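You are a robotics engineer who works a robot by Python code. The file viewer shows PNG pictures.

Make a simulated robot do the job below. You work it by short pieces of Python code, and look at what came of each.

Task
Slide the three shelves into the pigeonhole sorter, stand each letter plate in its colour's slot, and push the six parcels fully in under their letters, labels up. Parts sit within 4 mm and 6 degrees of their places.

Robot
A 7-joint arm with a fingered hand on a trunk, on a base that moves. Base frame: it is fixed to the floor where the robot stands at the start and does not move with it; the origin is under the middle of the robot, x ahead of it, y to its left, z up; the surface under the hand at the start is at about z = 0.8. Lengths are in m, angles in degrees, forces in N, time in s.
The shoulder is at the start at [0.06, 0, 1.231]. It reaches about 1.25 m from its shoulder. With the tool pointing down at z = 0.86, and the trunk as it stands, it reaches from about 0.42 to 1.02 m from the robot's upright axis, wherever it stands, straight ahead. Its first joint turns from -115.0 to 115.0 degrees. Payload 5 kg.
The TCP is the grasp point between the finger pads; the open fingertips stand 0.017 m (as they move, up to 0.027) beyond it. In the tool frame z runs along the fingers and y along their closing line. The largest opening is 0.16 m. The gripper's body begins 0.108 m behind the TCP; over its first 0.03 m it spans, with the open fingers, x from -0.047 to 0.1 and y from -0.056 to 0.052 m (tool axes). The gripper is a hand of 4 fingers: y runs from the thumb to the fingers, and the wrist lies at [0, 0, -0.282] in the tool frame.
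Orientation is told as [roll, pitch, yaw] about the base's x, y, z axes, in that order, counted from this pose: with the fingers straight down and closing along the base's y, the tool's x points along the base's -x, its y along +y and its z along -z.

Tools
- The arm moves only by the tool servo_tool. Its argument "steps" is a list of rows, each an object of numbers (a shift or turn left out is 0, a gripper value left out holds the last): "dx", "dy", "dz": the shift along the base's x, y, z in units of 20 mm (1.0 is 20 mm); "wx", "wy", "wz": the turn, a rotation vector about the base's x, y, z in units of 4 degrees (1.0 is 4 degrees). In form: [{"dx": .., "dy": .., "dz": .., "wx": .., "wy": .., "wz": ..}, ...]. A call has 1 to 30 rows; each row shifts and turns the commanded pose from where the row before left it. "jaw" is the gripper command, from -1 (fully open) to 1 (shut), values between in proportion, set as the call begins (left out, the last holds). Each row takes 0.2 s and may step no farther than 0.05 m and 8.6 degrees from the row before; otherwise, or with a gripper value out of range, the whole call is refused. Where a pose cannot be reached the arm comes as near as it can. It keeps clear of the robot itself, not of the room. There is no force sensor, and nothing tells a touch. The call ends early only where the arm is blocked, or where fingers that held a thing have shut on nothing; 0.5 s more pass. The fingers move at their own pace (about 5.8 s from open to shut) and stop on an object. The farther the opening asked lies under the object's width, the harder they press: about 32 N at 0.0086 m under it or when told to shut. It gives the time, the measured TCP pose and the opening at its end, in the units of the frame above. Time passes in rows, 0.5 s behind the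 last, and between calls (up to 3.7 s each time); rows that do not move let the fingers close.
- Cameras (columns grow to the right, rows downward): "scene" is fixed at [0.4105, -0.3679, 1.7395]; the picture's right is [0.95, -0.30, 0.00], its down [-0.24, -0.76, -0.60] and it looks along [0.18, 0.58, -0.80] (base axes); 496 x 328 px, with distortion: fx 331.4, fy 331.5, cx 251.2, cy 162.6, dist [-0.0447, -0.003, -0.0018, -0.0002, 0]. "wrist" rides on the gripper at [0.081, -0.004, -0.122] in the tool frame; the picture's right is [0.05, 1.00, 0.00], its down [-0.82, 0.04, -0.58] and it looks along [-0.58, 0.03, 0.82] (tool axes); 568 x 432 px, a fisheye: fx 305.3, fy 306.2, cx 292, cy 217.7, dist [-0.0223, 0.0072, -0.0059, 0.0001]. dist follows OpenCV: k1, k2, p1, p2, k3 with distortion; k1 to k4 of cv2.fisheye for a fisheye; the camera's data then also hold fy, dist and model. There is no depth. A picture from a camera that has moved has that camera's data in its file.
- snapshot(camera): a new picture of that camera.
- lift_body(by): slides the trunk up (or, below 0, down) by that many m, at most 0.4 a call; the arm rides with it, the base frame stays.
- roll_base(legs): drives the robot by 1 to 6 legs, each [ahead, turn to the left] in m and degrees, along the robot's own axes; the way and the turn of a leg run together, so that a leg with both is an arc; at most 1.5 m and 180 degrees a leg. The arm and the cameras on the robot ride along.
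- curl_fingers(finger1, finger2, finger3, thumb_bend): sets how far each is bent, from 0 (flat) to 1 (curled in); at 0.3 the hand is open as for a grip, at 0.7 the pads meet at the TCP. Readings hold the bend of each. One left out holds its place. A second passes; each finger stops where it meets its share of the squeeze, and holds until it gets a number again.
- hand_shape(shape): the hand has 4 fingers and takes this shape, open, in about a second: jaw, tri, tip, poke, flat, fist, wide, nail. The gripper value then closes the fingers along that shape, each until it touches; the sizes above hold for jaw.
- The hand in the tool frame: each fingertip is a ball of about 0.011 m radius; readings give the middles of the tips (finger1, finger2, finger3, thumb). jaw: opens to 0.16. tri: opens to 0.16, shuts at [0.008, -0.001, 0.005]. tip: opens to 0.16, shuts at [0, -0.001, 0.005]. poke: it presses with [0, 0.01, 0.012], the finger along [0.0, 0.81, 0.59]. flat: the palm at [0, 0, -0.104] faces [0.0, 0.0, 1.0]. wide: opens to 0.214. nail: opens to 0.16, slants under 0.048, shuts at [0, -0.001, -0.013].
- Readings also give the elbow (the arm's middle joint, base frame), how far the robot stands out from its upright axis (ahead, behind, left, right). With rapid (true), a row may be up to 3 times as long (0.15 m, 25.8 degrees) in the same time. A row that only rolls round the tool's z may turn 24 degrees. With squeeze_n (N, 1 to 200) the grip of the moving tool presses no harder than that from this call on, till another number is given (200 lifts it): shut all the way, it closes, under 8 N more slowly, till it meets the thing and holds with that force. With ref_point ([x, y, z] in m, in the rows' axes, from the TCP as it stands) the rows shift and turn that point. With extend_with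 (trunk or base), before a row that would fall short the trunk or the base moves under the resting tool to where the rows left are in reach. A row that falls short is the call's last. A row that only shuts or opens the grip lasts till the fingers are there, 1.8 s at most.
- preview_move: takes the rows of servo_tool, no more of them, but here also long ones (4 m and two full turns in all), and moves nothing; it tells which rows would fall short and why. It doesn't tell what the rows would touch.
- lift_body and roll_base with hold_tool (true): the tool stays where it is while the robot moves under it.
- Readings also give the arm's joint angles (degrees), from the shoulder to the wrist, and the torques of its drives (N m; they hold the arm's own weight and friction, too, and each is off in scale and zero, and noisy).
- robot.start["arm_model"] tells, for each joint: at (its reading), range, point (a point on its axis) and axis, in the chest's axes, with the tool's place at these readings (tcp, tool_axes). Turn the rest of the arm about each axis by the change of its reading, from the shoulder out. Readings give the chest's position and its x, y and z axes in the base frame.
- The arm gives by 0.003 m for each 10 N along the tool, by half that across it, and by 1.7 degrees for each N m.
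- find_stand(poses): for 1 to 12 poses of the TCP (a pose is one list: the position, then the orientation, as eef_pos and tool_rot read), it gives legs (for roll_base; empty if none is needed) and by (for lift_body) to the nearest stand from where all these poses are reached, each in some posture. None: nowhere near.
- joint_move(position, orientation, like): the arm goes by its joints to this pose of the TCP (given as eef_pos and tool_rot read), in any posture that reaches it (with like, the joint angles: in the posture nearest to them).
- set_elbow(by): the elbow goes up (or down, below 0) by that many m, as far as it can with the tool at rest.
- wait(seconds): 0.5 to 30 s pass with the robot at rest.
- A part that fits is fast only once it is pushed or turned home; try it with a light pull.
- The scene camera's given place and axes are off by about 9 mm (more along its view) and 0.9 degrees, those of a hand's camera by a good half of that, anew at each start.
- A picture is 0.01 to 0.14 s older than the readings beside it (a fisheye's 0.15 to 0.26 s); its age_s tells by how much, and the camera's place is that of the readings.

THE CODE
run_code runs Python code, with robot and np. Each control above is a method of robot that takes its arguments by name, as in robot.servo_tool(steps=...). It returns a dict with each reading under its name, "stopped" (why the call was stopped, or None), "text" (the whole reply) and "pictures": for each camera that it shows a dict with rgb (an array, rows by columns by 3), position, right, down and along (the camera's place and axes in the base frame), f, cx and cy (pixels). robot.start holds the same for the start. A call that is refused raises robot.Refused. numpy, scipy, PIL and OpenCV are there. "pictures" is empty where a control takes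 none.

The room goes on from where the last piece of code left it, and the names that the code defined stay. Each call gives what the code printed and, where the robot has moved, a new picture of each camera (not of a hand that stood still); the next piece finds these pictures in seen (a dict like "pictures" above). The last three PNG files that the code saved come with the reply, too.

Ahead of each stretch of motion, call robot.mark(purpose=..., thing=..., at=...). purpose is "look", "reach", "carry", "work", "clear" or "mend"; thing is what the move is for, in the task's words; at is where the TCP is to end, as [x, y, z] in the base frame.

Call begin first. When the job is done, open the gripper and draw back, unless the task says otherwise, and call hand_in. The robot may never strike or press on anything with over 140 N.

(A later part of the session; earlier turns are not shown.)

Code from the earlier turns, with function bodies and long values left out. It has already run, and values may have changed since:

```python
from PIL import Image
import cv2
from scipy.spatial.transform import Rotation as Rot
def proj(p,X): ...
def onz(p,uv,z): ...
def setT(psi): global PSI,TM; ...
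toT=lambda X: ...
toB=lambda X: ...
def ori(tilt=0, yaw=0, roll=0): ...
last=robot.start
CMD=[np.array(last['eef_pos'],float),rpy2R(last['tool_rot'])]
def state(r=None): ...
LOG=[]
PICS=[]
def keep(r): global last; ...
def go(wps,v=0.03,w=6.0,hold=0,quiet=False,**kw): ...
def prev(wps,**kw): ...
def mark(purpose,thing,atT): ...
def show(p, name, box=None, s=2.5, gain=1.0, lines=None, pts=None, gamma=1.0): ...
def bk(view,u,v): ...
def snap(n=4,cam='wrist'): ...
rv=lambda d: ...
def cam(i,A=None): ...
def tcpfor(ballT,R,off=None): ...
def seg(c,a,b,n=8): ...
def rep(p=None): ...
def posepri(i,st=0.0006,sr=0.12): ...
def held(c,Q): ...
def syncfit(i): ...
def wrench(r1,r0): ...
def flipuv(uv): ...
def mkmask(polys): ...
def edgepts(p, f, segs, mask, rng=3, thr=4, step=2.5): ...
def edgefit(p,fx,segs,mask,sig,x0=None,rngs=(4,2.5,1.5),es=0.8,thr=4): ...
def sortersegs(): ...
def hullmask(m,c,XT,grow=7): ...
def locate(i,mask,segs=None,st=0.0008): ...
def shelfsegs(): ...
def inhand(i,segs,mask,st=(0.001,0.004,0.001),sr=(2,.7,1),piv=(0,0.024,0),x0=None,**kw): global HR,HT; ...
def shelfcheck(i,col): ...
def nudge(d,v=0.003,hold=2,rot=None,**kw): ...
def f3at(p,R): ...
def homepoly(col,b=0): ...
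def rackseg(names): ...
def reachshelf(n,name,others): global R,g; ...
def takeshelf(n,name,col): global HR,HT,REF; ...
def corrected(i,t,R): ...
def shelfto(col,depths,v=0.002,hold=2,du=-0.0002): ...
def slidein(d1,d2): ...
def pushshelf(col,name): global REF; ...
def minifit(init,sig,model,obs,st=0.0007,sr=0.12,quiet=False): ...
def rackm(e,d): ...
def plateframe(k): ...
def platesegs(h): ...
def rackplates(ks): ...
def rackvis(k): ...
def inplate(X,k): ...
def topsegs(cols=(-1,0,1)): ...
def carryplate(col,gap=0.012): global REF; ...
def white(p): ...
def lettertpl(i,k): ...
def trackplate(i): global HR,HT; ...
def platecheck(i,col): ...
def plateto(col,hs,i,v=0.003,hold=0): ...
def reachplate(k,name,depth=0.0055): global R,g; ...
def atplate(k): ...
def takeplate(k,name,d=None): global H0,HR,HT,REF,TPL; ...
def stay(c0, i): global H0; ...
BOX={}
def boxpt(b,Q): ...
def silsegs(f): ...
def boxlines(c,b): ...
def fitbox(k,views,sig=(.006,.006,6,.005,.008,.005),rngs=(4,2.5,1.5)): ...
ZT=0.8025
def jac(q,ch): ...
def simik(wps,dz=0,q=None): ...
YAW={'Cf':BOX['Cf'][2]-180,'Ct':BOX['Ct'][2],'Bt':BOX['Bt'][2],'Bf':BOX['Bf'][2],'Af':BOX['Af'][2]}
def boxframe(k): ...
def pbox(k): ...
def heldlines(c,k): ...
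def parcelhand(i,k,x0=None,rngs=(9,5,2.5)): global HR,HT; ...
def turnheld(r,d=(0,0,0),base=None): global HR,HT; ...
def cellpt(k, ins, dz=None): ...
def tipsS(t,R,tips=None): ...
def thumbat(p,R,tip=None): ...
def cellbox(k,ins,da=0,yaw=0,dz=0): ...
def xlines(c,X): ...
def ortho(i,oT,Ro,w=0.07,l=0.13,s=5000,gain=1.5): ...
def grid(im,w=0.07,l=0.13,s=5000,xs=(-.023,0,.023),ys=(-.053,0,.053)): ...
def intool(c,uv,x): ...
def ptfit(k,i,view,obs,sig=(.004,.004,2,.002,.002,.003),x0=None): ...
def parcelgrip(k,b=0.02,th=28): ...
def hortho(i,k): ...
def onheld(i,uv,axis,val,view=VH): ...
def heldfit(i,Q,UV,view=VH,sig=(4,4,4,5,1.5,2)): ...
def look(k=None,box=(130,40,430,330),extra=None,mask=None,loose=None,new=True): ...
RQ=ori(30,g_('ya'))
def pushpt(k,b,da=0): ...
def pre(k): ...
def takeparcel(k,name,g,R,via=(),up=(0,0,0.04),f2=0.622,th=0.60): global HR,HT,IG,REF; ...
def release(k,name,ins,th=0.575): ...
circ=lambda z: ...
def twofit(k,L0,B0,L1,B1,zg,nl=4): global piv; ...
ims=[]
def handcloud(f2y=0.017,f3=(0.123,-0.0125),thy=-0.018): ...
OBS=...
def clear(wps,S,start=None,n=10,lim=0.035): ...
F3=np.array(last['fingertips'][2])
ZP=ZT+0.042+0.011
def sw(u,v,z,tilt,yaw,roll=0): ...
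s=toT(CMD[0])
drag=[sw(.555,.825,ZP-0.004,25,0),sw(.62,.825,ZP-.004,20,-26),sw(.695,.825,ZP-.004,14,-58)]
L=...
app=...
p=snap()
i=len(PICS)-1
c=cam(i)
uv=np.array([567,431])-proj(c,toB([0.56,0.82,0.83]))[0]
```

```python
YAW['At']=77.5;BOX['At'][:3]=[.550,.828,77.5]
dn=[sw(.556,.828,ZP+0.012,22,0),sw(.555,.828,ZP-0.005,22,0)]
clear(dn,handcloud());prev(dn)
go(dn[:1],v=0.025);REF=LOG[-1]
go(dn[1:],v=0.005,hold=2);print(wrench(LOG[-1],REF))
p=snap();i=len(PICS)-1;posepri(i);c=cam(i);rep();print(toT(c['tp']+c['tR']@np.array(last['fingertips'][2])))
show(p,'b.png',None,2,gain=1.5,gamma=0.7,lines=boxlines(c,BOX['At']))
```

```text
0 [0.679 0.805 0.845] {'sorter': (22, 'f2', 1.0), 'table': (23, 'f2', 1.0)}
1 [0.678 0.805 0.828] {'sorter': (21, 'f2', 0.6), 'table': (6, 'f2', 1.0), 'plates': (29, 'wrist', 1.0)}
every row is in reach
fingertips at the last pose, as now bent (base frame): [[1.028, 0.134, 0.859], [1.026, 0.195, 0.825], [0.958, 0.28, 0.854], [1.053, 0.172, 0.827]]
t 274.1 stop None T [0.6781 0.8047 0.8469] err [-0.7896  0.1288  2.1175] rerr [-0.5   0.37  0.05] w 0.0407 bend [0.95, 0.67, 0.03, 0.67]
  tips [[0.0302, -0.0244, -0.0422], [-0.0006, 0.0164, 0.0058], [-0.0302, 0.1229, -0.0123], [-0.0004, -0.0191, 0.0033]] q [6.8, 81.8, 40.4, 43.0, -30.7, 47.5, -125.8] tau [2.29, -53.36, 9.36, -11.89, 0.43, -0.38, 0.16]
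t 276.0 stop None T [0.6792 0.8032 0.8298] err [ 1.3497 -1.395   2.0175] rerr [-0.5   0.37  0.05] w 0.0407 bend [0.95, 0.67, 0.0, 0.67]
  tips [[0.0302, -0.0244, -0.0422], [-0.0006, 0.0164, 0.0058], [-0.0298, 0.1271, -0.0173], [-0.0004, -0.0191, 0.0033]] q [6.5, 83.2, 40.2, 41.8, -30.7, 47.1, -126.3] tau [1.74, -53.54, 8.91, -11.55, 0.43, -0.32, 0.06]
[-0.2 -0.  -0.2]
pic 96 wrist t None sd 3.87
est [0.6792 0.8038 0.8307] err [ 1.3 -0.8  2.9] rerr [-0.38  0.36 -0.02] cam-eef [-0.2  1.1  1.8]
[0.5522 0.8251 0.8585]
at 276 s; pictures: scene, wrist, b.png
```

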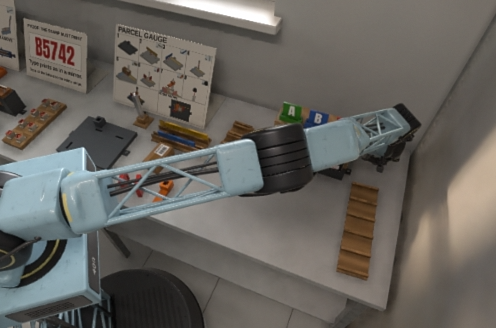

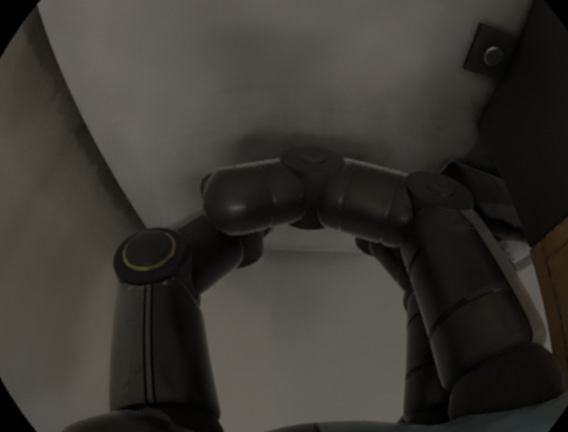

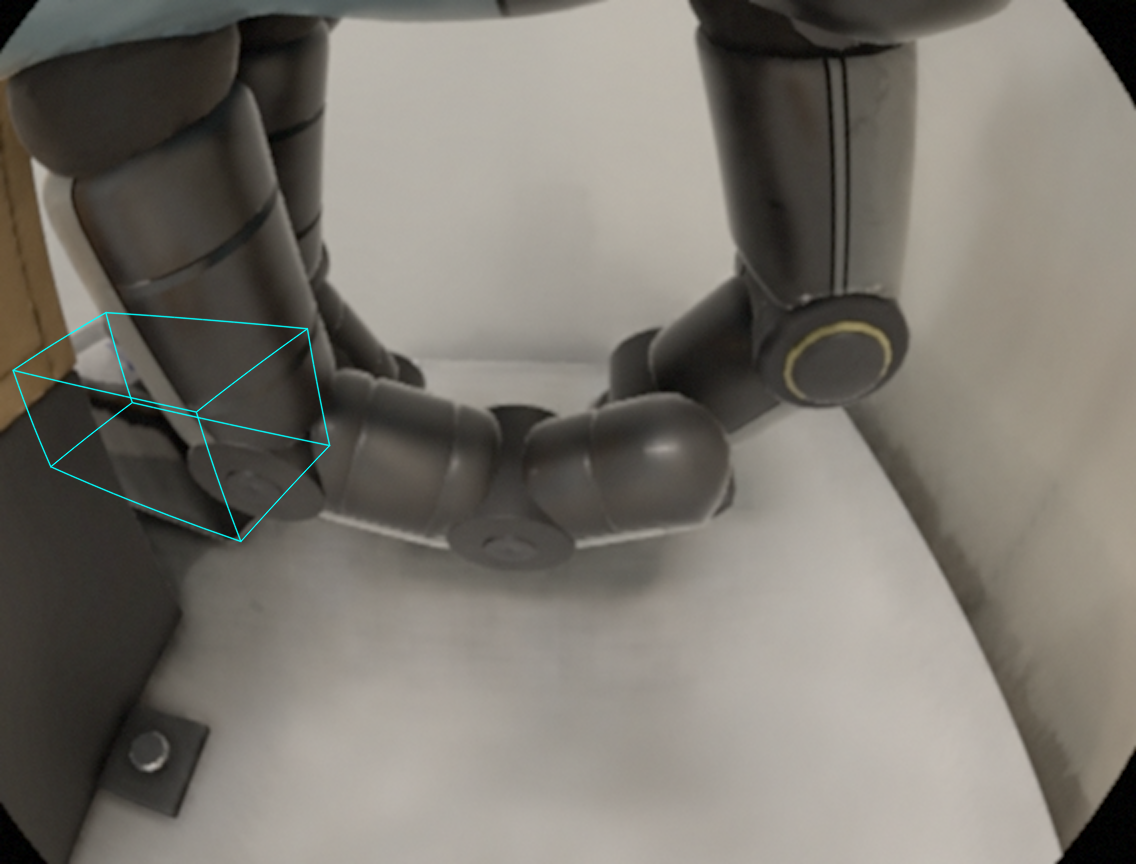

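```python
drag=[sw(.625,.828,ZP-.005,19,-28,-2),sw(.697,.828,ZP-.005,14,-58,-4)]
mark('work','tall parcel A',drag[-1][0])
keep(robot.curl_fingers(finger3=0.13));state();print(wrench(LOG[-1],REF))
clear(drag,handcloud())
go(drag[:1],v=0.012,w=4,hold=1);print(wrench(LOG[-1],REF))
p=snap();i=len(PICS)-1;posepri(i);c=cam(i);rep();tp=toT(c['tp']+c['tR']@np.array(last['fingertips'][2]));print(tp)
Bx=BOX['At'].copy();Bx[0]+=0.07
show(p,'b.png',None,2,gain=1.5,gamma=0.7,lines=boxlines(c,Bx))
p=snap(4,'scene');show(p,'a.png',(320,70,460,200),7,gain=1.5,gamma=0.7,lines=boxlines(cam(len(PICS)-1),Bx))
```

```text
t 277.3 stop None T [0.6775 0.8056 0.8367] err [-0.4169  1.0379  8.9175] rerr [0.21 1.67 0.08] w 0.0407 bend [0.95, 0.67, 0.15, 0.67]
  tips [[0.0302, -0.0244, -0.0422], [-0.0006, 0.0164, 0.0058], [-0.0301, 0.1099, -0.0034], [-0.0004, -0.0191, 0.0033]] q [6.9, 83.4, 41.3, 41.3, -29.9, 48.2, -127.2] tau [4.35, -46.81, 6.17, -10.7, -0.72, -0.13, -0.13]
[ 3.  -0.5 -8.1]
0 [0.723 0.748 0.833] {'sorter': (21, 'f2', 0.0), 'plates': (26, 'wrist', 0.7), 'table': (6, 'f2', 0.0), 'rack': (27, 'f1', 1.0), 'rwall': (29, 'th', 1.0)}
1 [0.74  0.709 0.84 ] {'sorter': (30, 'cam', 1.0), 'plates': (26, 'wrist', 0.3), 'rack': (12, 'tht', 0.9), 'rwall': (28, 'palm', 1.0), 'table': (11, 'f2', 0.0)}
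t 279.9 stop None T [0.7241 0.7487 0.8391] err [1.4734 0.3419 5.7598] rerr [0.89 1.26 0.04] w 0.0407 bend [0.95, 0.67, 0.11, 0.67]
  tips [[0.0302, -0.0244, -0.0422], [-0.0006, 0.0164, 0.0058], [-0.0299, 0.114, -0.0071], [-0.0004, -0.0191, 0.0033]] q [5.9, 75.7, 26.8, 51.8, -29.9, 39.1, -94.3] tau [2.32, -47.61, 5.36, -11.41, -0.58, 0.34, -0.13]
[ 2.8 -1.7 -6.4]
pic 97 wrist t None sd 1.43
est [0.7242 0.7481 0.8392] err [ 1.6 -0.2  5.8] rerr [ 0.87  1.25 -0.02] cam-eef [ 0.3 -1.2  0.2]
[0.6356 0.8246 0.8547]
pic 98 scene t None sd 0.62
at 280 s; pictures: scene, wrist, b.png, a.png
```

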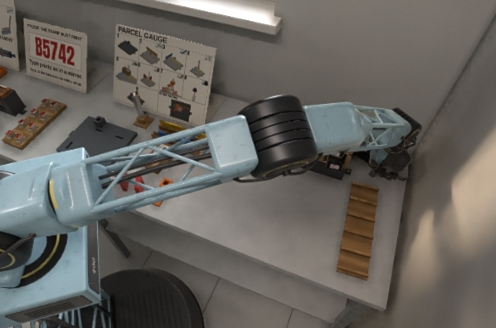

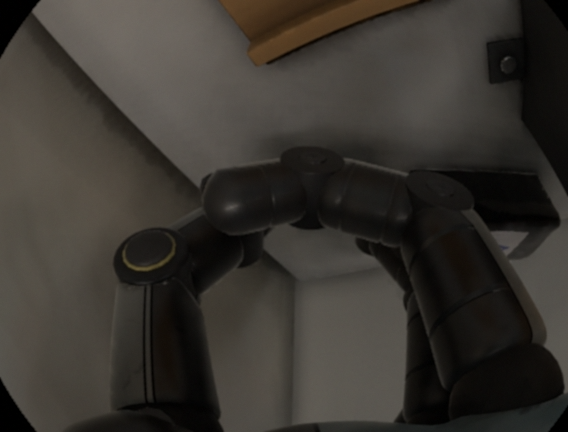

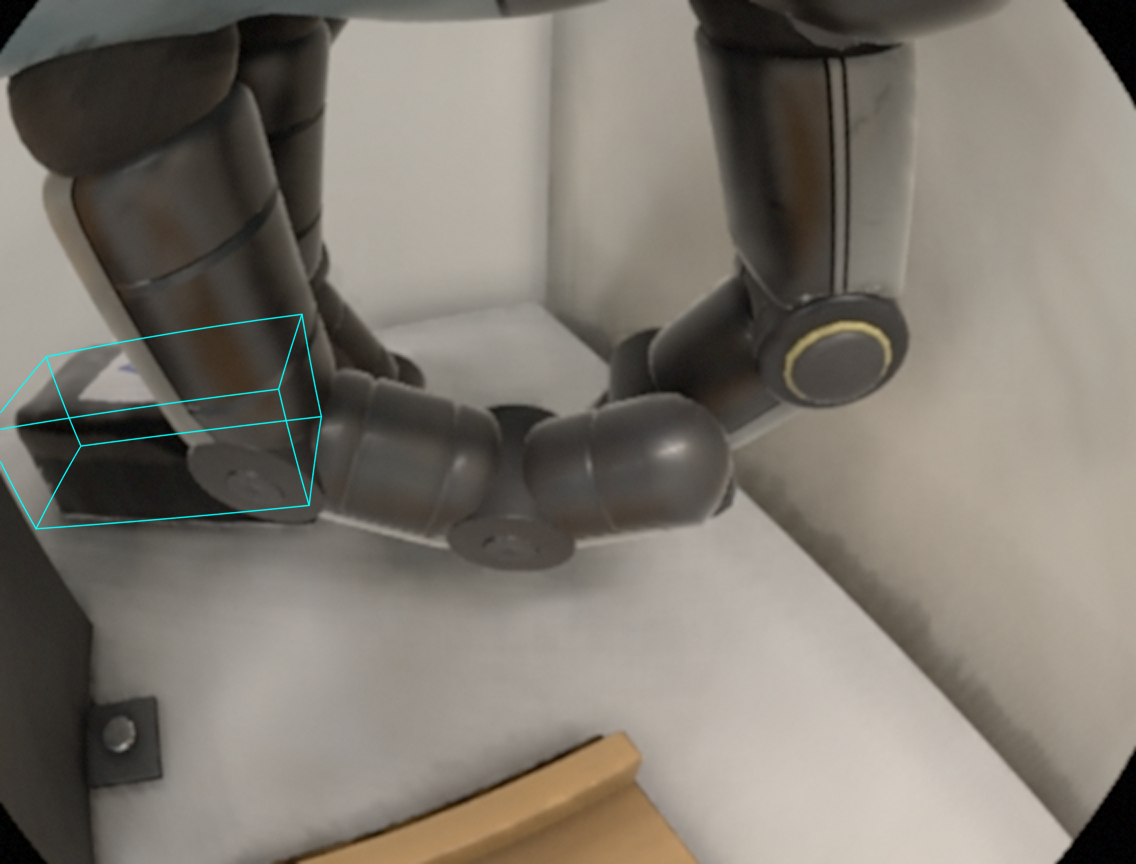

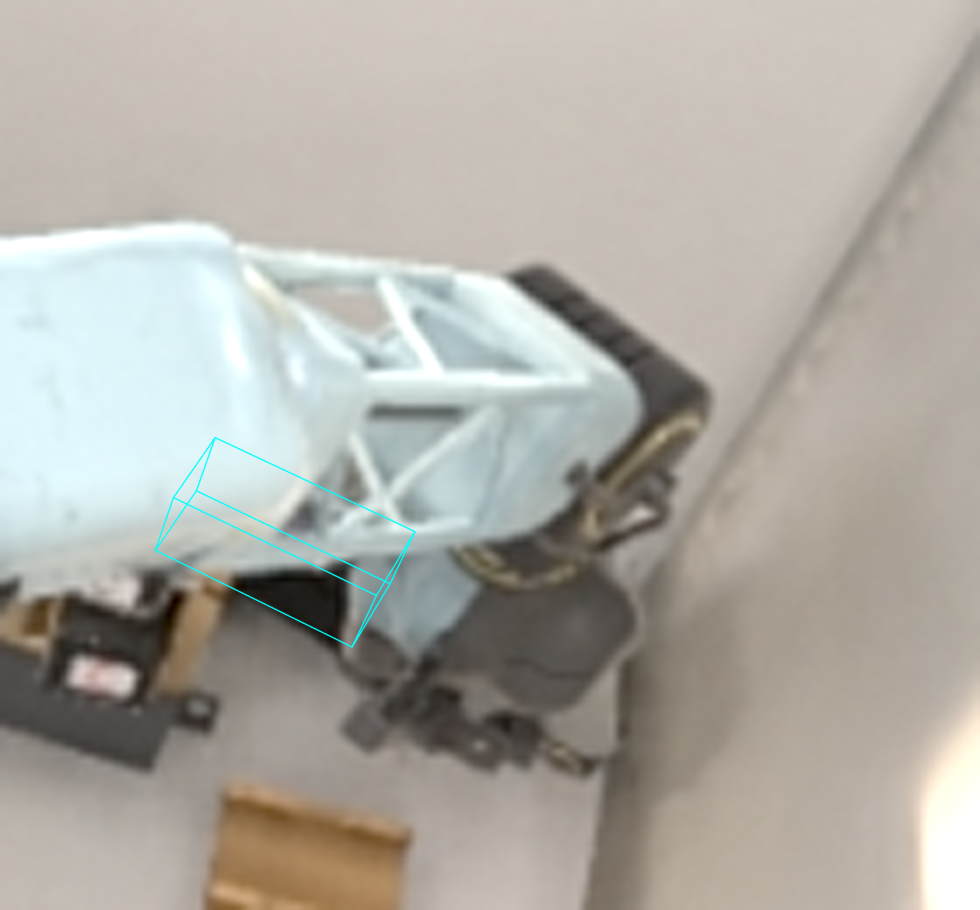

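```python
e=(drag[1][0]+[0.004,0,0],drag[1][1])
go([e],v=0.012,w=4,hold=1);print(wrench(LOG[-1],REF))
p=snap();i=len(PICS)-1;posepri(i);c=cam(i);rep();tp=toT(c['tp']+c['tR']@np.array(last['fingertips'][2]));print(tp)
Bx=BOX['At'].copy();Bx[:3]=[tp[0]-0.007,tp[1]+0.003,64]
show(p,'b.png',None,2,gain=1.5,gamma=0.7,lines=boxlines(c,Bx))
show(p,'c.png',(0,140,200,320),5,gain=1.9,gamma=0.6,lines=boxlines(c,Bx))
p=snap(4,'scene');show(p,'a.png',(320,90,460,220),7,gain=1.5,gamma=0.7,lines=boxlines(cam(len(PICS)-1),Bx))
```

```text
t 282.2 stop None T [0.7444 0.7087 0.842 ] err [ 0.0713 -0.1994  2.1207] rerr [ 0.01  0.2  -0.17] w 0.0407 bend [0.95, 0.67, 0.01, 0.67]
  tips [[0.0302, -0.0244, -0.0422], [-0.0006, 0.0164, 0.0058], [-0.0305, 0.126, -0.0155], [-0.0004, -0.0191, 0.0033]] q [-0.2, 75.3, 15.1, 47.4, -28.4, 47.9, -62.7] tau [2.0, -53.75, 4.52, -14.88, -0.28, 0.04, 0.17]
[ 1.8 -2.7  2.1]
pic 99 wrist t None sd 2.97
est [0.7446 0.7081 0.8424] err [ 0.3 -0.9  2.6] rerr [ 0.02  0.24 -0.1 ] cam-eef [ 0.4 -1.3  0.9]
[0.6994 0.8298 0.8563]
pic 100 scene t None sd 0.62
at 282 s; pictures: scene, wrist, b.png, c.png, a.png
```

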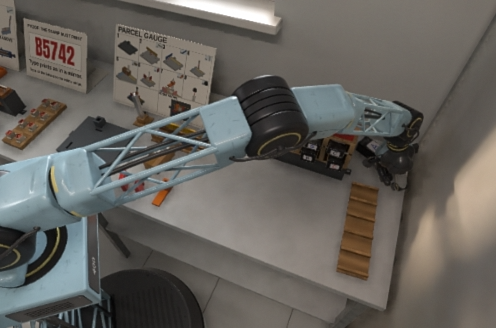

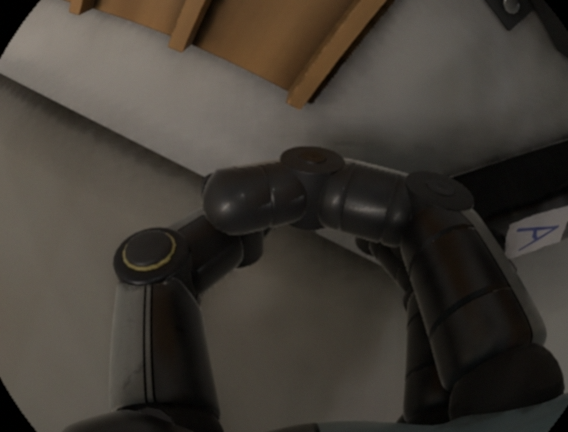

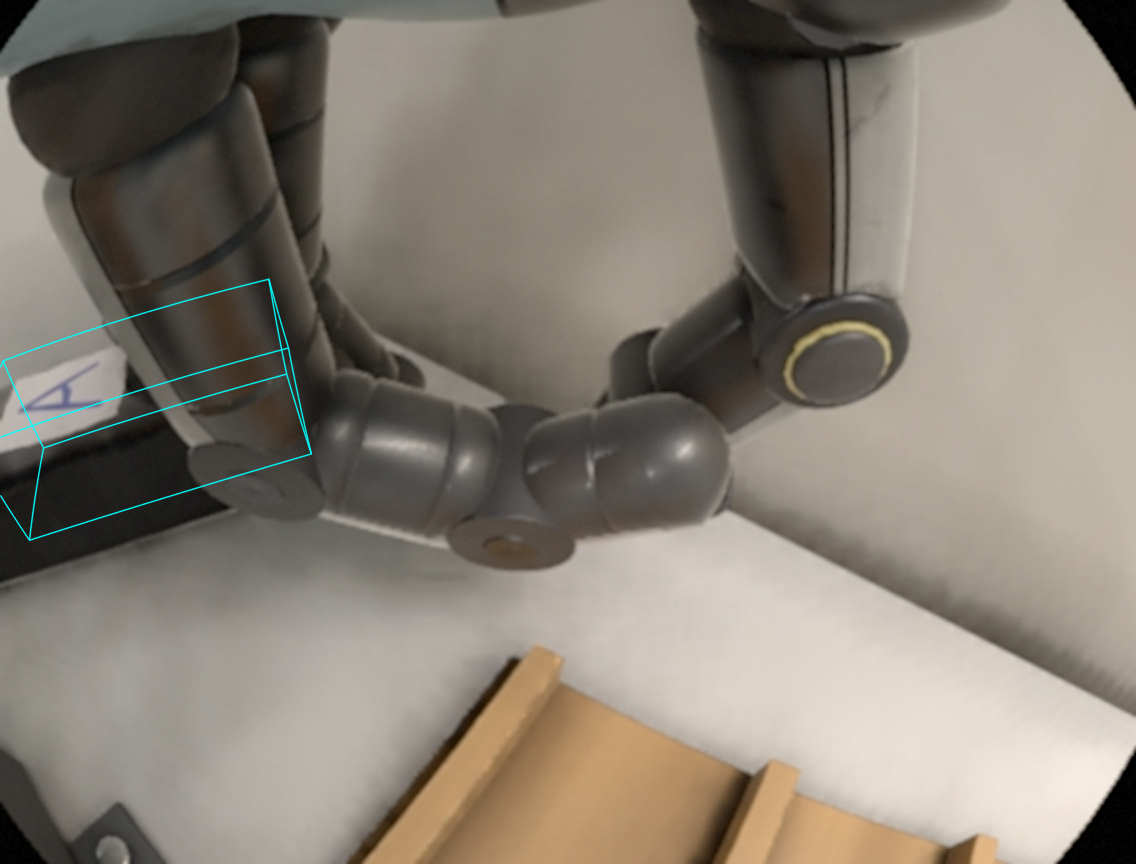

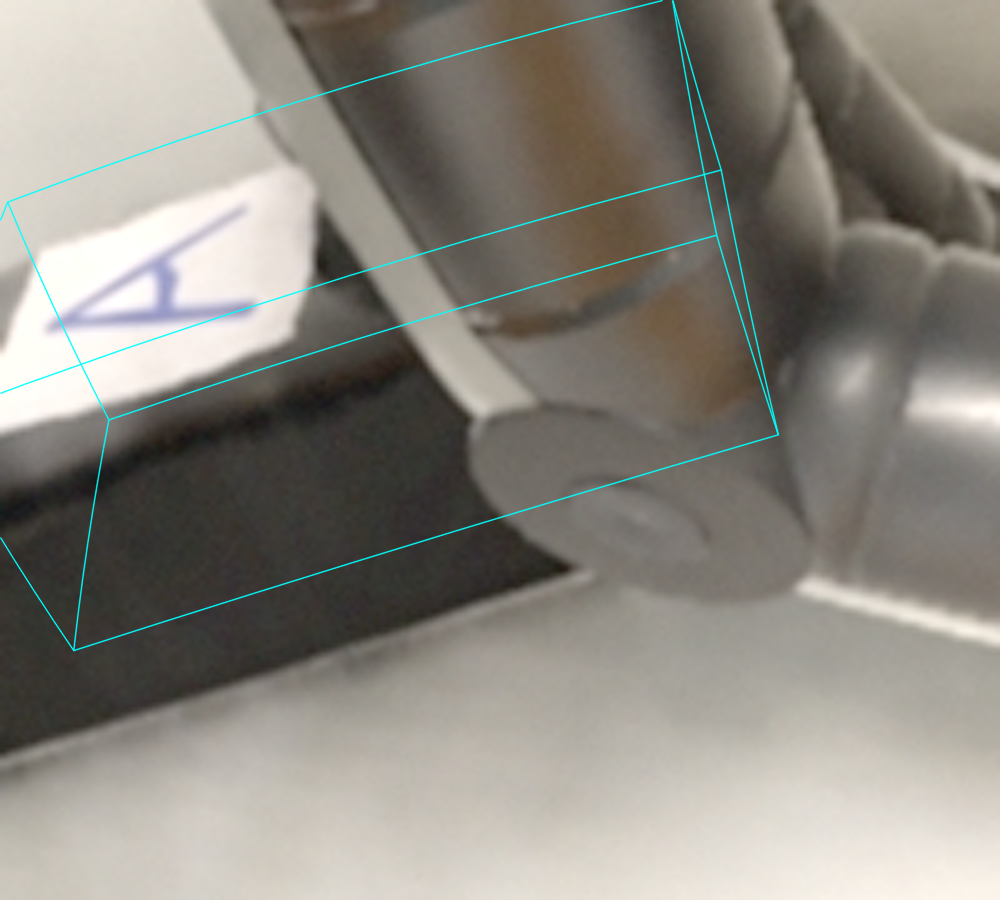

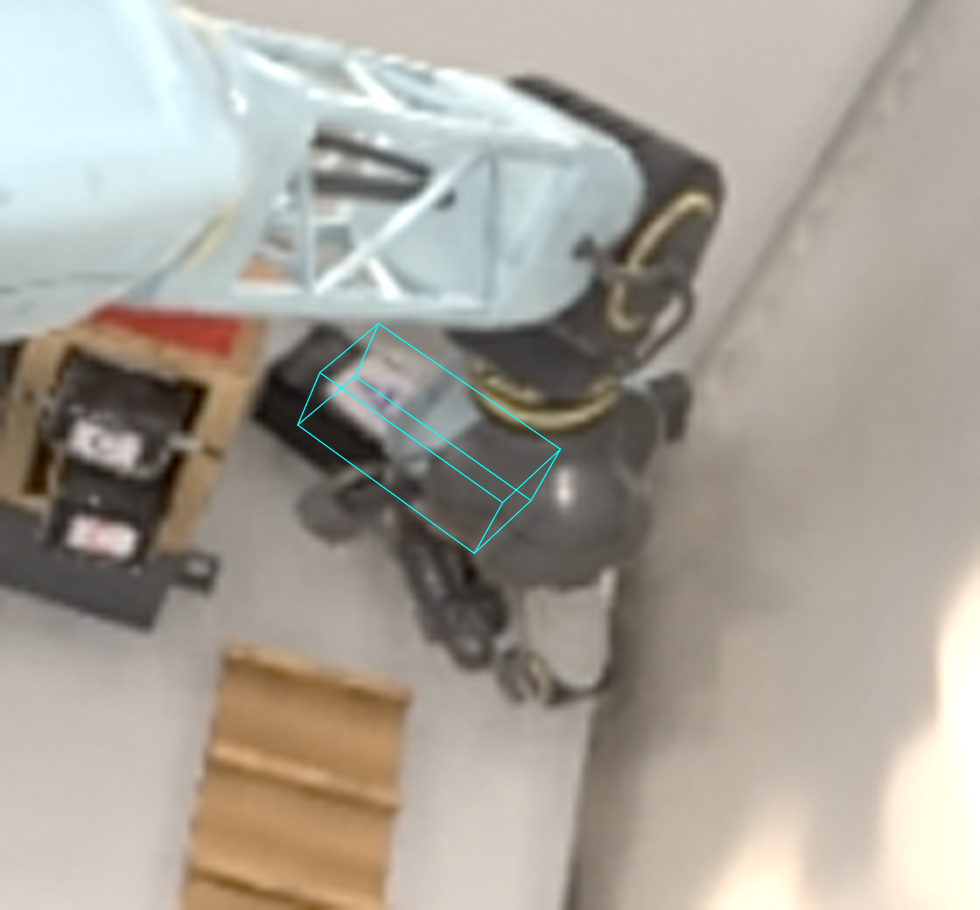

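```python
c=cam(99)
a,b=[toT(onz(c,bk('c.png',*uv),ZT)) for uv in ((0,762),(585,578))];print(a,b,np.degrees(np.arctan2(*(b-a)[1::-1])))
L=[toT(onz(c,bk('c.png',*uv),ZT+0.042)) for uv in ((43,250),(308,163),(292,338))];print(np.array(L),(L[0]+L[2])/2)
ya=np.degrees(np.arctan2(*(b-a)[1::-1]));ctr=(L[0]+L[2])/2
n=rv([0,0,ya])@[0,1,0];print('label centre from near edge',(ctr-a)@n)
ctr=ctr+n*(0.025-(ctr-a)@n)*0.6
BOX['At'][:3]=[ctr[0],ctr[1],90+ya];YAW['At']=90+ya;print(BOX['At'])
show(PICS[100],'a.png',(320,90,460,220),7,gain=1.5,gamma=0.7,lines=boxlines(cam(100),BOX['At']))
hy=ya+5;RW=ori(17,hy);gw=tcpfor(np.array([ctr[0],ctr[1],ZT+0.024])+rv([0,0,hy])@[0.028,0,0],RW)
wps=[([0.738,0.712,0.862],ori(14,-57,-3)),([0.722,0.74,0.89],ori(15,-46)),(gw+[0,0,0.055],RW),(gw,RW),(gw+[0,0,0.2],RW)]
clear(wps,handcloud(0.106,thy=-0.077));prev(wps);simik([(str(j),a,b) for j,(a,b) in enumerate(wps)])
```

```text
[0.6141 0.825  0.8025] [0.6971 0.7853 0.8025] -25.517621092964344
[[0.6561 0.8573 0.8445]
 [0.6947 0.8375 0.8445]
 [0.6781 0.8018 0.8445]] [0.6671 0.8296 0.8445]
label centre from near edge 0.02696870388315998
[ 0.6666  0.8285 64.4824  0.05    0.11    0.042 ]
0 [0.738 0.712 0.862] {'sorter': (29, 'cam', 1.0), 'rack': (30, 'f1', 0.0), 'rwall': (10, 'tht', 0.0), 'table': (10, 'f2', 0.0)}
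1 [0.722 0.74  0.89 ] {'sorter': (27, 'cam', 1.0), 'rwall': (15, 'tht', 0.0), 'table': (34, 'f2', 0.0)}
2 [0.692 0.818 0.886] {'sorter': (18, 'palm', 1.0), 'rwall': (20, 'tht', 0.0), 'bwall': (12, 'f3', 1.0)}
3 [0.692 0.818 0.831] {'sorter': (14, 'palm', 1.0), 'rwall': (31, 'th', 0.0), 'bwall': (12, 'f3', 1.0), 'table': (9, 'f2', 1.0), 'plates': (26, 'wrist', 1.0)}
4 [0.692 0.818 1.031] {'sorter': (14, 'palm', 0.1), 'plates': (26, 'wrist', 0.0), 'rwall': (31, 'th', 0.0), 'bwall': (12, 'f3', 1.0), 'table': (9, 'f2', 0.0)}
every row is in reach
fingertips at the last pose, as now bent (base frame): [[1.032, 0.143, 1.066], [1.05, 0.199, 1.029], [1.016, 0.305, 1.058], [1.066, 0.168, 1.031]]
   0 [  0.  73.  16.  50. -28.  47. -63.]
   1 [  2.  71.  22.  51. -28.  46. -75.]
   2 [   0.   79.   31.   37.  -29.   52. -102.]
   3 [  -1.   84.   31.   34.  -30.   50. -103.]
   4 [   1.   70.   33.   37.  -28.   61. -102.]
at 282 s; pictures: scene, wrist, a.png
```

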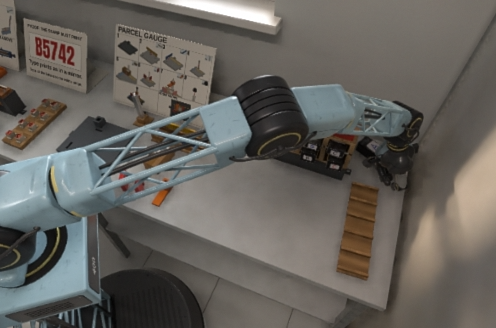

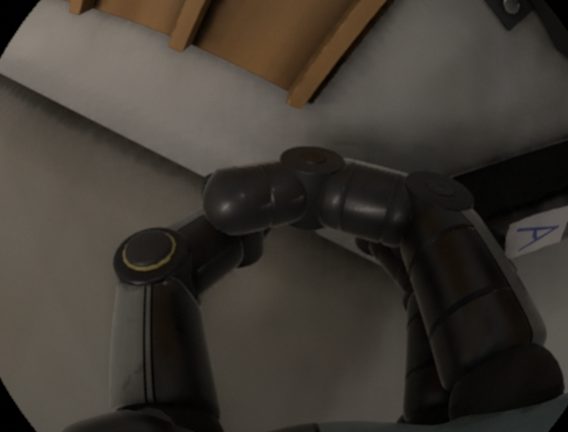

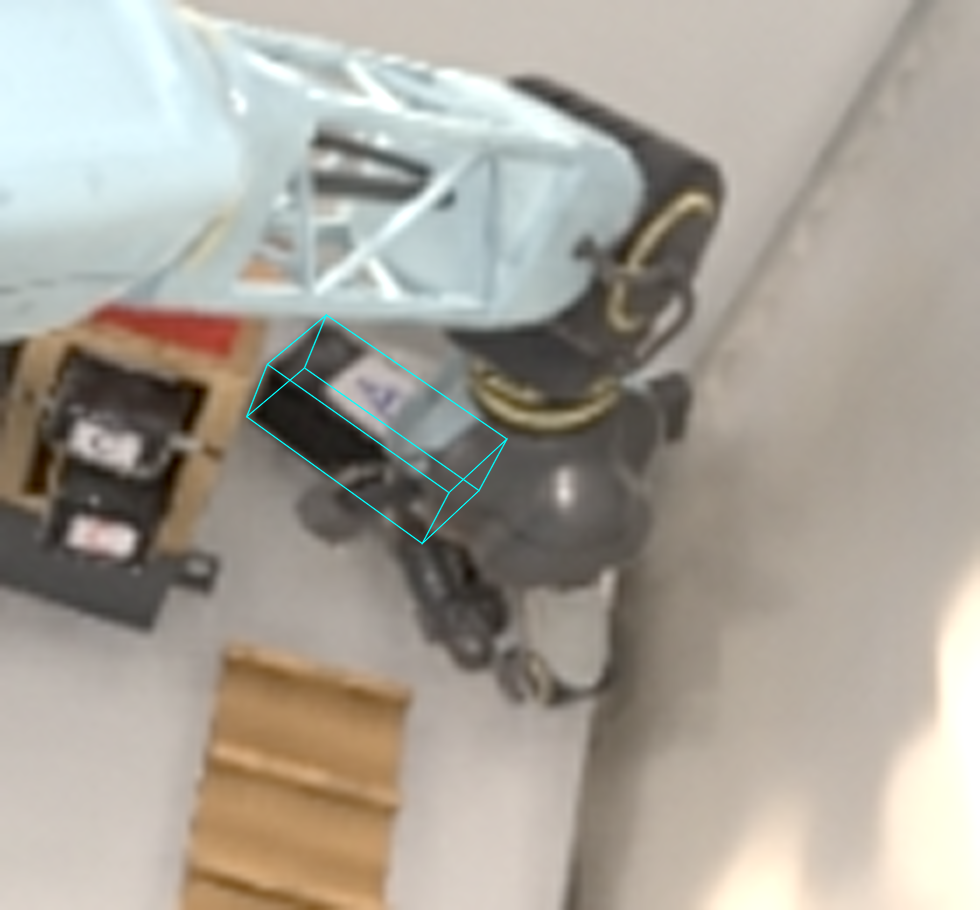

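```python
gw=tcpfor(np.array([ctr[0],ctr[1],ZT+0.026])+rv([0,0,hy])@[0.027,-0.002,0],RW)
mark('reach','tall parcel A',gw)
go([([0.738,0.712,0.862],ori(14,-57,-3)),([0.722,0.735,0.89],ori(15,-48))],v=0.02,quiet=True)
keep(robot.curl_fingers(finger2=0.17,finger3=0.15,thumb_bend=0.39));state()
go([(gw+[0,0,0.055],RW)],v=0.012,w=3,hold=3)
p=snap();i=len(PICS)-1;posepri(i);c=cam(i);rep()
show(p,'b.png',None,2,gain=1.5,gamma=0.7,lines=boxlines(c,BOX['At']))
o,Ro=boxframe('At');print(((c['tp']+np.array(last['fingertips'])@c['tR'].T-o)@Ro*1000).round(1))
```

```text
t 284.8 stop None T [0.722  0.7339 0.8926] err [ 0.0073 -1.0732  2.6   ] rerr [ 0.08  0.34 -0.12] w 0.0612 bend [0.95, 0.39, 0.15, 0.44]
  tips [[0.0302, -0.0244, -0.0422], [0.0004, 0.0707, 0.0092], [-0.0301, 0.1097, -0.0035], [0.0002, -0.0766, 0.0048]] q [2.4, 70.8, 20.9, 51.9, -27.4, 46.2, -72.8] tau [2.71, -52.56, 6.37, -14.42, 0.07, -0.16, 0.11]
t 287.7 stop None T [0.6918 0.8152 0.8905] err [ 1.3571 -0.8589  2.16  ] rerr [-0.53  0.3  -0.05] w 0.0609 bend [0.95, 0.17, 0.15, 0.44]
  tips [[0.0302, -0.0244, -0.0422], [0.0002, 0.1073, -0.0018], [-0.0301, 0.1097, -0.0035], [0.0002, -0.0766, 0.0048]] q [0.1, 79.0, 30.7, 36.8, -28.6, 53.1, -102.5] tau [2.6, -55.4, 6.53, -13.75, 0.27, -0.35, 0.09]
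pic 101 wrist t None sd 1.82
est [0.6919 0.8154 0.8905] err [ 1.5 -0.6  2.1] rerr [-0.46  0.26 -0.09] cam-eef [ 0.3  0.5 -0.1]
[[ -39.5  -56.4  119.8]
 [ -10.7   78.3   89.8]
 [  17.5   83.2  100. ]
 [   6.9 -104.7   83.2]]
at 288 s; pictures: scene, wrist, b.png
```

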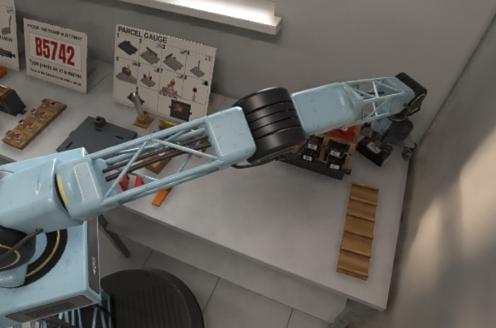

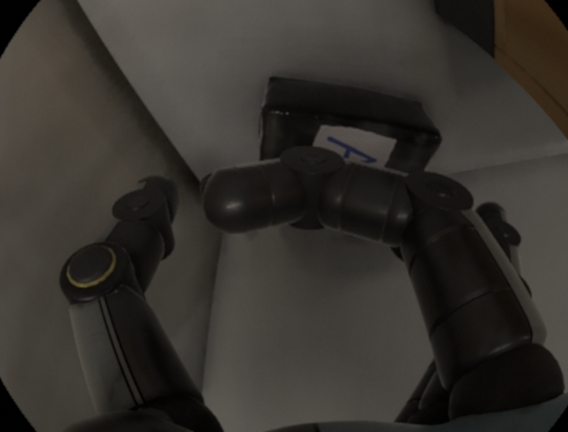

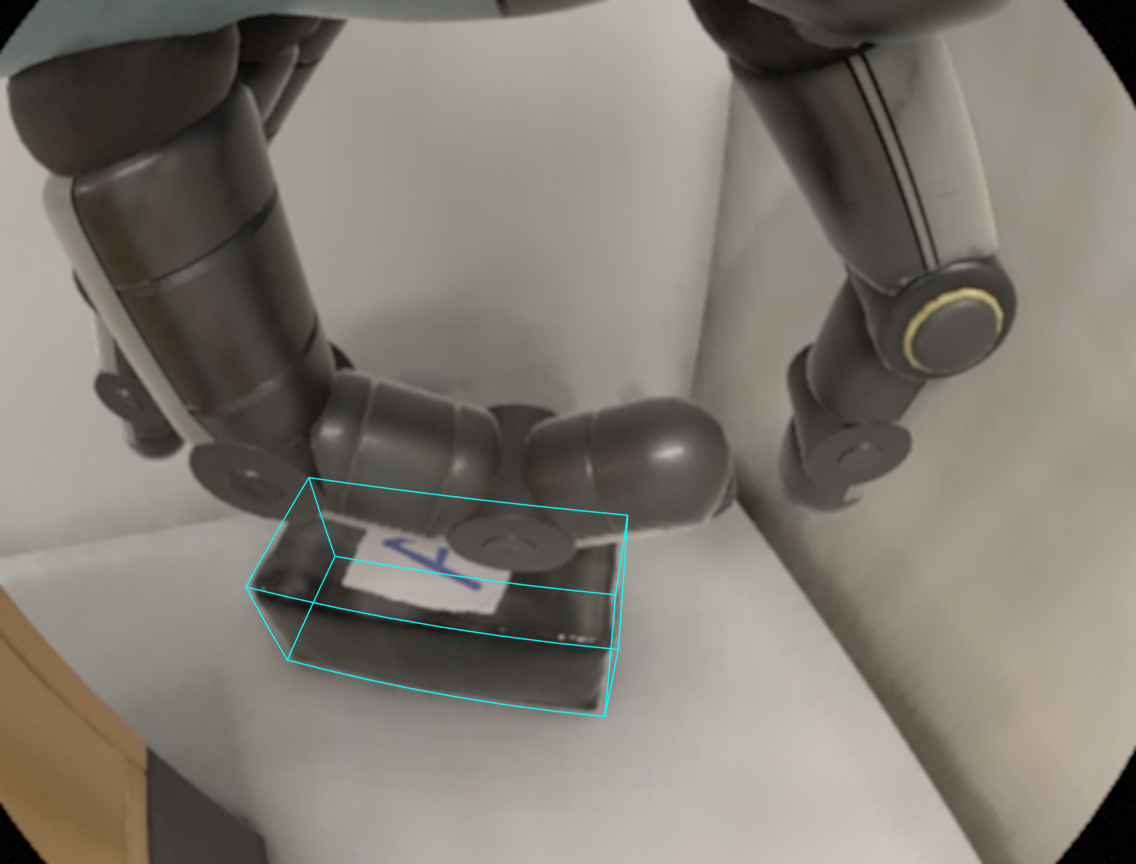

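```python
gw=gw+[0,0.0015,-0.001]
go([(gw,RW)],v=0.012)
keep(robot.curl_fingers(finger2=0.41,finger3=0.40));state()
p=snap();i=len(PICS)-1;posepri(i);c=cam(i);rep()
Bx=BOX['At'].copy();Bx[:3]=[*toT(c['tp']+c['tR']@np.array([0,0.001,0.005]))[:2],90+hy]
show(p,'b.png',None,2,gain=1.5,gamma=0.7,lines=boxlines(c,Bx))
```

```text
t 289.4 stop None T [0.6919 0.8183 0.8347] err [1.4983 0.7524 2.36  ] rerr [-0.53  0.3  -0.05] w 0.0609 bend [0.95, 0.17, 0.15, 0.44]
  tips [[0.0302, -0.0244, -0.0422], [0.0002, 0.1073, -0.0018], [-0.0301, 0.1097, -0.0035], [0.0002, -0.0766, 0.0048]] q [-1.0, 84.0, 30.2, 32.9, -28.5, 51.6, -103.6] tau [2.77, -54.71, 5.8, -13.64, 0.26, -0.26, 0.07]
t 290.7 stop None T [0.6919 0.8185 0.8343] err [1.4471 0.9701 1.96  ] rerr [-0.53  0.3  -0.05] w 0.0611 bend [0.95, 0.35, 0.35, 0.44]
  tips [[0.0302, -0.0244, -0.0422], [-0.0002, 0.0813, 0.0072], [-0.0308, 0.0798, 0.0062], [0.0002, -0.0766, 0.0048]] q [-1.0, 84.1, 30.2, 32.8, -28.5, 51.6, -103.6] tau [2.41, -54.44, 6.48, -14.1, 0.22, -0.36, 0.2]
pic 102 wrist t None sd 3.01
est [0.693  0.818  0.8342] err [2.6 0.5 1.8] rerr [-0.45  0.28 -0.09] cam-eef [ 2.3 -1.  -0.3]
at 292 s; pictures: scene, wrist, b.png
```

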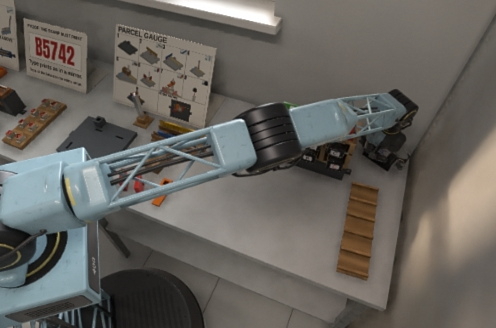

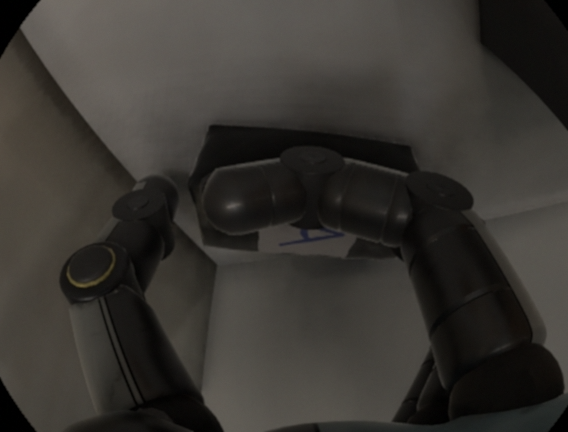

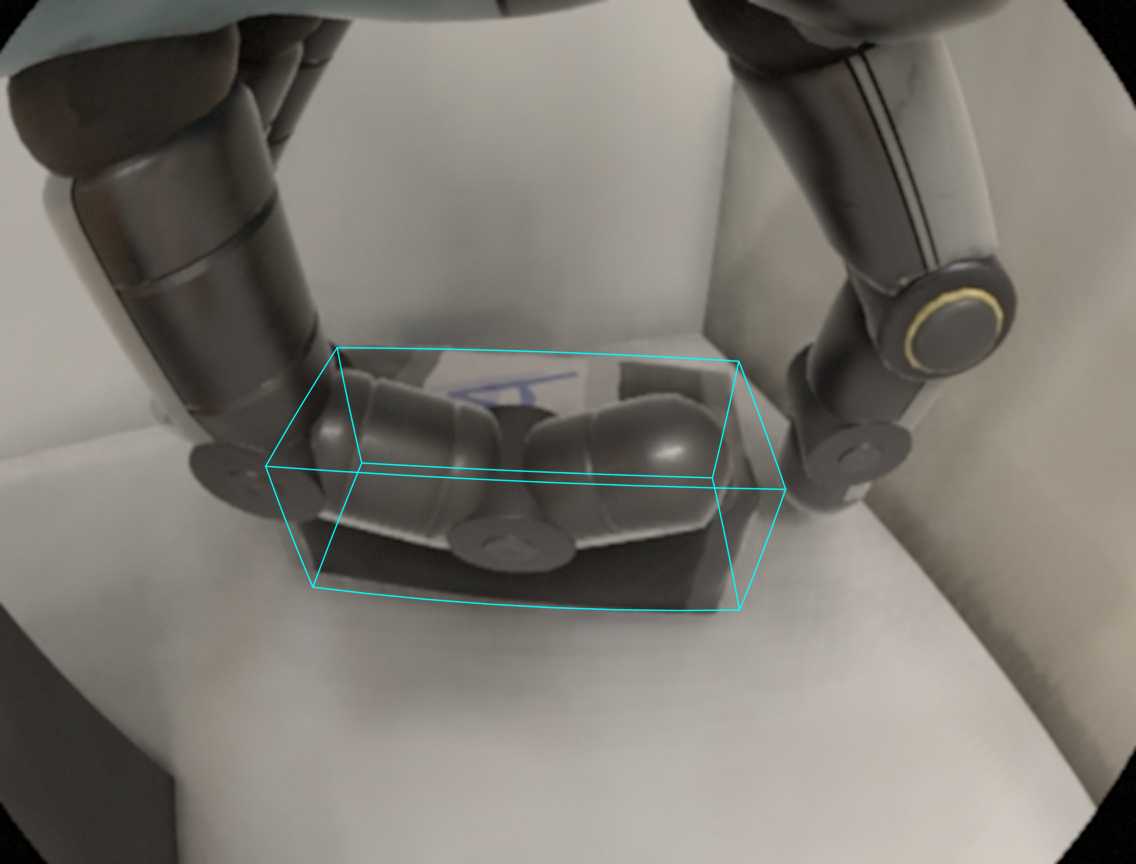

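```python
keep(robot.curl_fingers(finger2=0.50,thumb_bend=0.45));state();REF=LOG[-1]
RD=ori(17,-85);gd=np.array([0.43,0.515,gw[2]])
mark('carry','tall parcel A',gd)
go([(gw+[0.002,0,0.004],RW),(gw+[0.008,-0.006,0.04],RW)],v=0.012,hold=1)
p=snap();i=len(PICS)-1;posepri(i);c=cam(i);rep()
HR=RW.T@TM@rv([0,0,90+hy-4]);tp=np.array(last['fingertips']);HT=(tp[1]+tp[3])/2-HR@[0,0,0.027]
show(p,'b.png',None,2,gain=1.5,gamma=0.7,lines=heldlines(c,'At'))
wps=[([0.708,0.76,0.89],ori(17,-19)),([0.708,0.615,0.895],ori(17,-19)),([0.66,0.535,0.895],ori(17,-35)),(gd+[0.03,0,0.055],ori(17,-80)),(gd+[0,0,0.025],RD)]
clear(wps,handcloud(0.068,(0.07,0.006),thy=-0.066));prev(wps+[(gd,RD)]);simik([(str(j),a,b) for j,(a,b) in enumerate(wps)])
```

```text
t 292.7 stop None T [0.692  0.8185 0.8342] err [1.5879 0.9573 1.86  ] rerr [-0.49  0.39 -0.02] w 0.0508 bend [0.95, 0.41, 0.4, 0.47]
  tips [[0.0302, -0.0244, -0.0422], [-0.0005, 0.0705, 0.006], [-0.0297, 0.0711, 0.0056], [0.0005, -0.0602, 0.0041]] q [-1.0, 84.1, 30.3, 32.7, -28.5, 51.6, -103.7] tau [2.23, -55.32, 6.49, -13.61, 0.23, -0.37, 0.16]
t 294.0 stop None T [0.7005 0.8117 0.8734] err [2.1273 0.1449 1.06  ] rerr [-0.53  0.3  -0.05] w 0.0504 bend [0.95, 0.4, 0.4, 0.48]
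  tips [[0.0302, -0.0244, -0.0422], [-0.0005, 0.0705, 0.006], [-0.0297, 0.0711, 0.0056], [0.0002, -0.0595, 0.0048]] q [0.1, 81.0, 30.4, 34.6, -28.0, 53.1, -103.9] tau [1.67, -55.72, 6.97, -14.96, 0.46, -0.29, 0.16]
pic 103 wrist t None sd 4.25
est [0.701  0.8115 0.8734] err [ 2.6 -0.   1.1] rerr [-0.44  0.27 -0.05] cam-eef [ 0.8 -0.4 -0. ]
0 [0.708 0.76  0.89 ] {'sorter': (24, 'palm', 0.0), 'rwall': (18, 'th', 1.0), 'bwall': (31, 'f3', 0.0)}
1 [0.708 0.615 0.895] {'sorter': (30, 'f2', 0.1), 'rwall': (18, 'th', 0.0)}
2 [0.66  0.535 0.895] {'rwall': (18, 'th', 0.0)}
3 [0.46  0.515 0.887] {'parcels': (31, 'f3', 0.3)}
4 [0.43  0.515 0.857] {}
every row is in reach
fingertips at the last pose, as now bent (base frame): [[0.614, 0.123, 0.867], [0.703, 0.175, 0.83], [0.727, 0.16, 0.838], [0.629, 0.07, 0.83]]
   0 [   6.   74.   31.   50.  -29.   47. -104.]
   1 [  19.   62.   30.   76.  -29.   34. -105.]
   2 [ 17.  52.  20.  95. -28.  21. -87.]
   3 [-28.  43. -16. 117.  -8.   9. -36.]
   4 [-33.  47. -19. 118.  -4.   7. -30.]
at 294 s; pictures: scene, wrist, b.png
```

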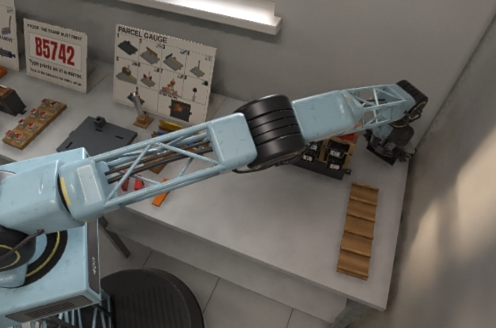

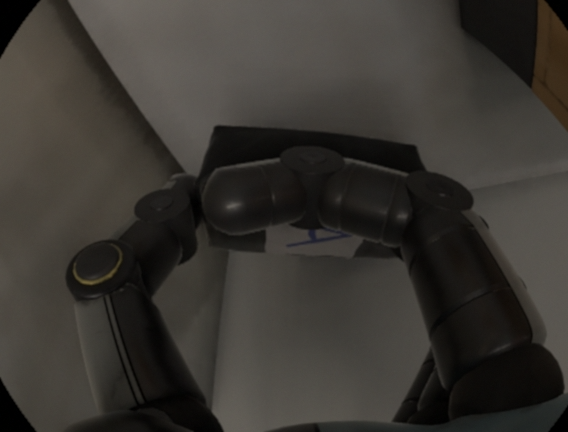

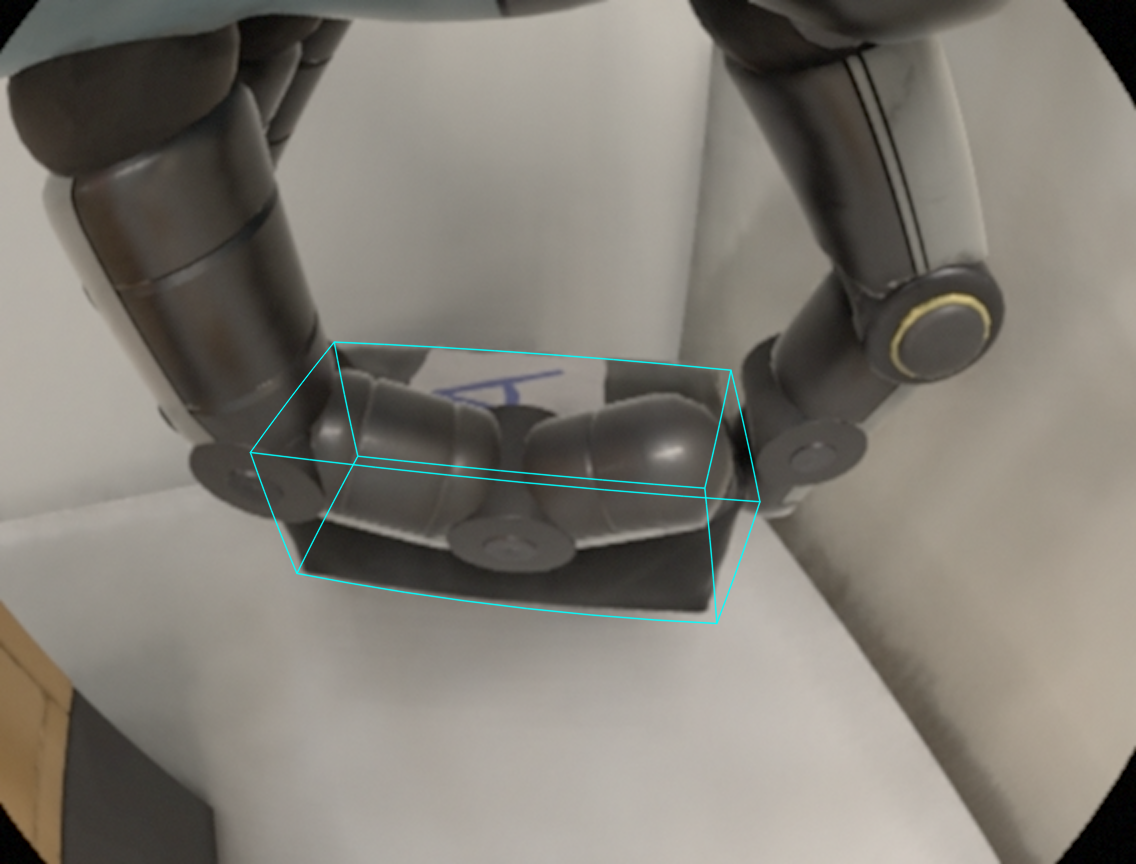

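```python
RD=ori(17,-78);gd=np.array([0.44,0.52,gw[2]-0.0015])
wps=[([0.703,0.76,0.89],ori(17,-19)),([0.703,0.615,0.895],ori(17,-19)),([0.655,0.535,0.895],ori(17,-33)),(gd+[0.03,0,0.05],ori(17,-74)),(gd+[0,0,0.016],RD)]
go(wps,v=0.025,quiet=True);REF=LOG[-1]
go([(gd,RD)],v=0.006,hold=1);print(wrench(LOG[-1],REF))
p=snap();i=len(PICS)-1;posepri(i);c=cam(i);rep()
show(p,'b.png',None,2,gain=1.5,gamma=0.7,lines=heldlines(c,'At'));print(held(c,pbox('At')).T)
```

```text
t 300.3 stop None T [0.4422 0.5195 0.8336] err [ 2.2003 -0.4565  2.76  ] rerr [0.33 0.28 0.12] w 0.0504 bend [0.95, 0.4, 0.4, 0.48]
  tips [[0.0302, -0.0244, -0.0422], [-0.0005, 0.0705, 0.006], [-0.0297, 0.0711, 0.0056], [0.0002, -0.0595, 0.0048]] q [-28.8, 48.9, -15.5, 117.2, -9.5, 3.3, -33.1] tau [2.43, -38.02, -2.73, -6.8, 0.04, -0.16, 0.05]
[ 0.5 -0.4  0.2]
pic 104 wrist t None sd 3.11
est [0.4427 0.5187 0.8341] err [ 2.7 -1.3  3.2] rerr [0.28 0.23 0.09] cam-eef [ 0.9 -1.7  1. ]
[[0.4261 0.4262 0.4106 0.4108 0.4756 0.4757 0.4601 0.4603]
 [0.4666 0.4664 0.5755 0.5753 0.4736 0.4734 0.5825 0.5823]
 [0.8018 0.8438 0.8024 0.8444 0.8016 0.8436 0.8022 0.8442]]
at 300 s; pictures: scene, wrist, b.png
```

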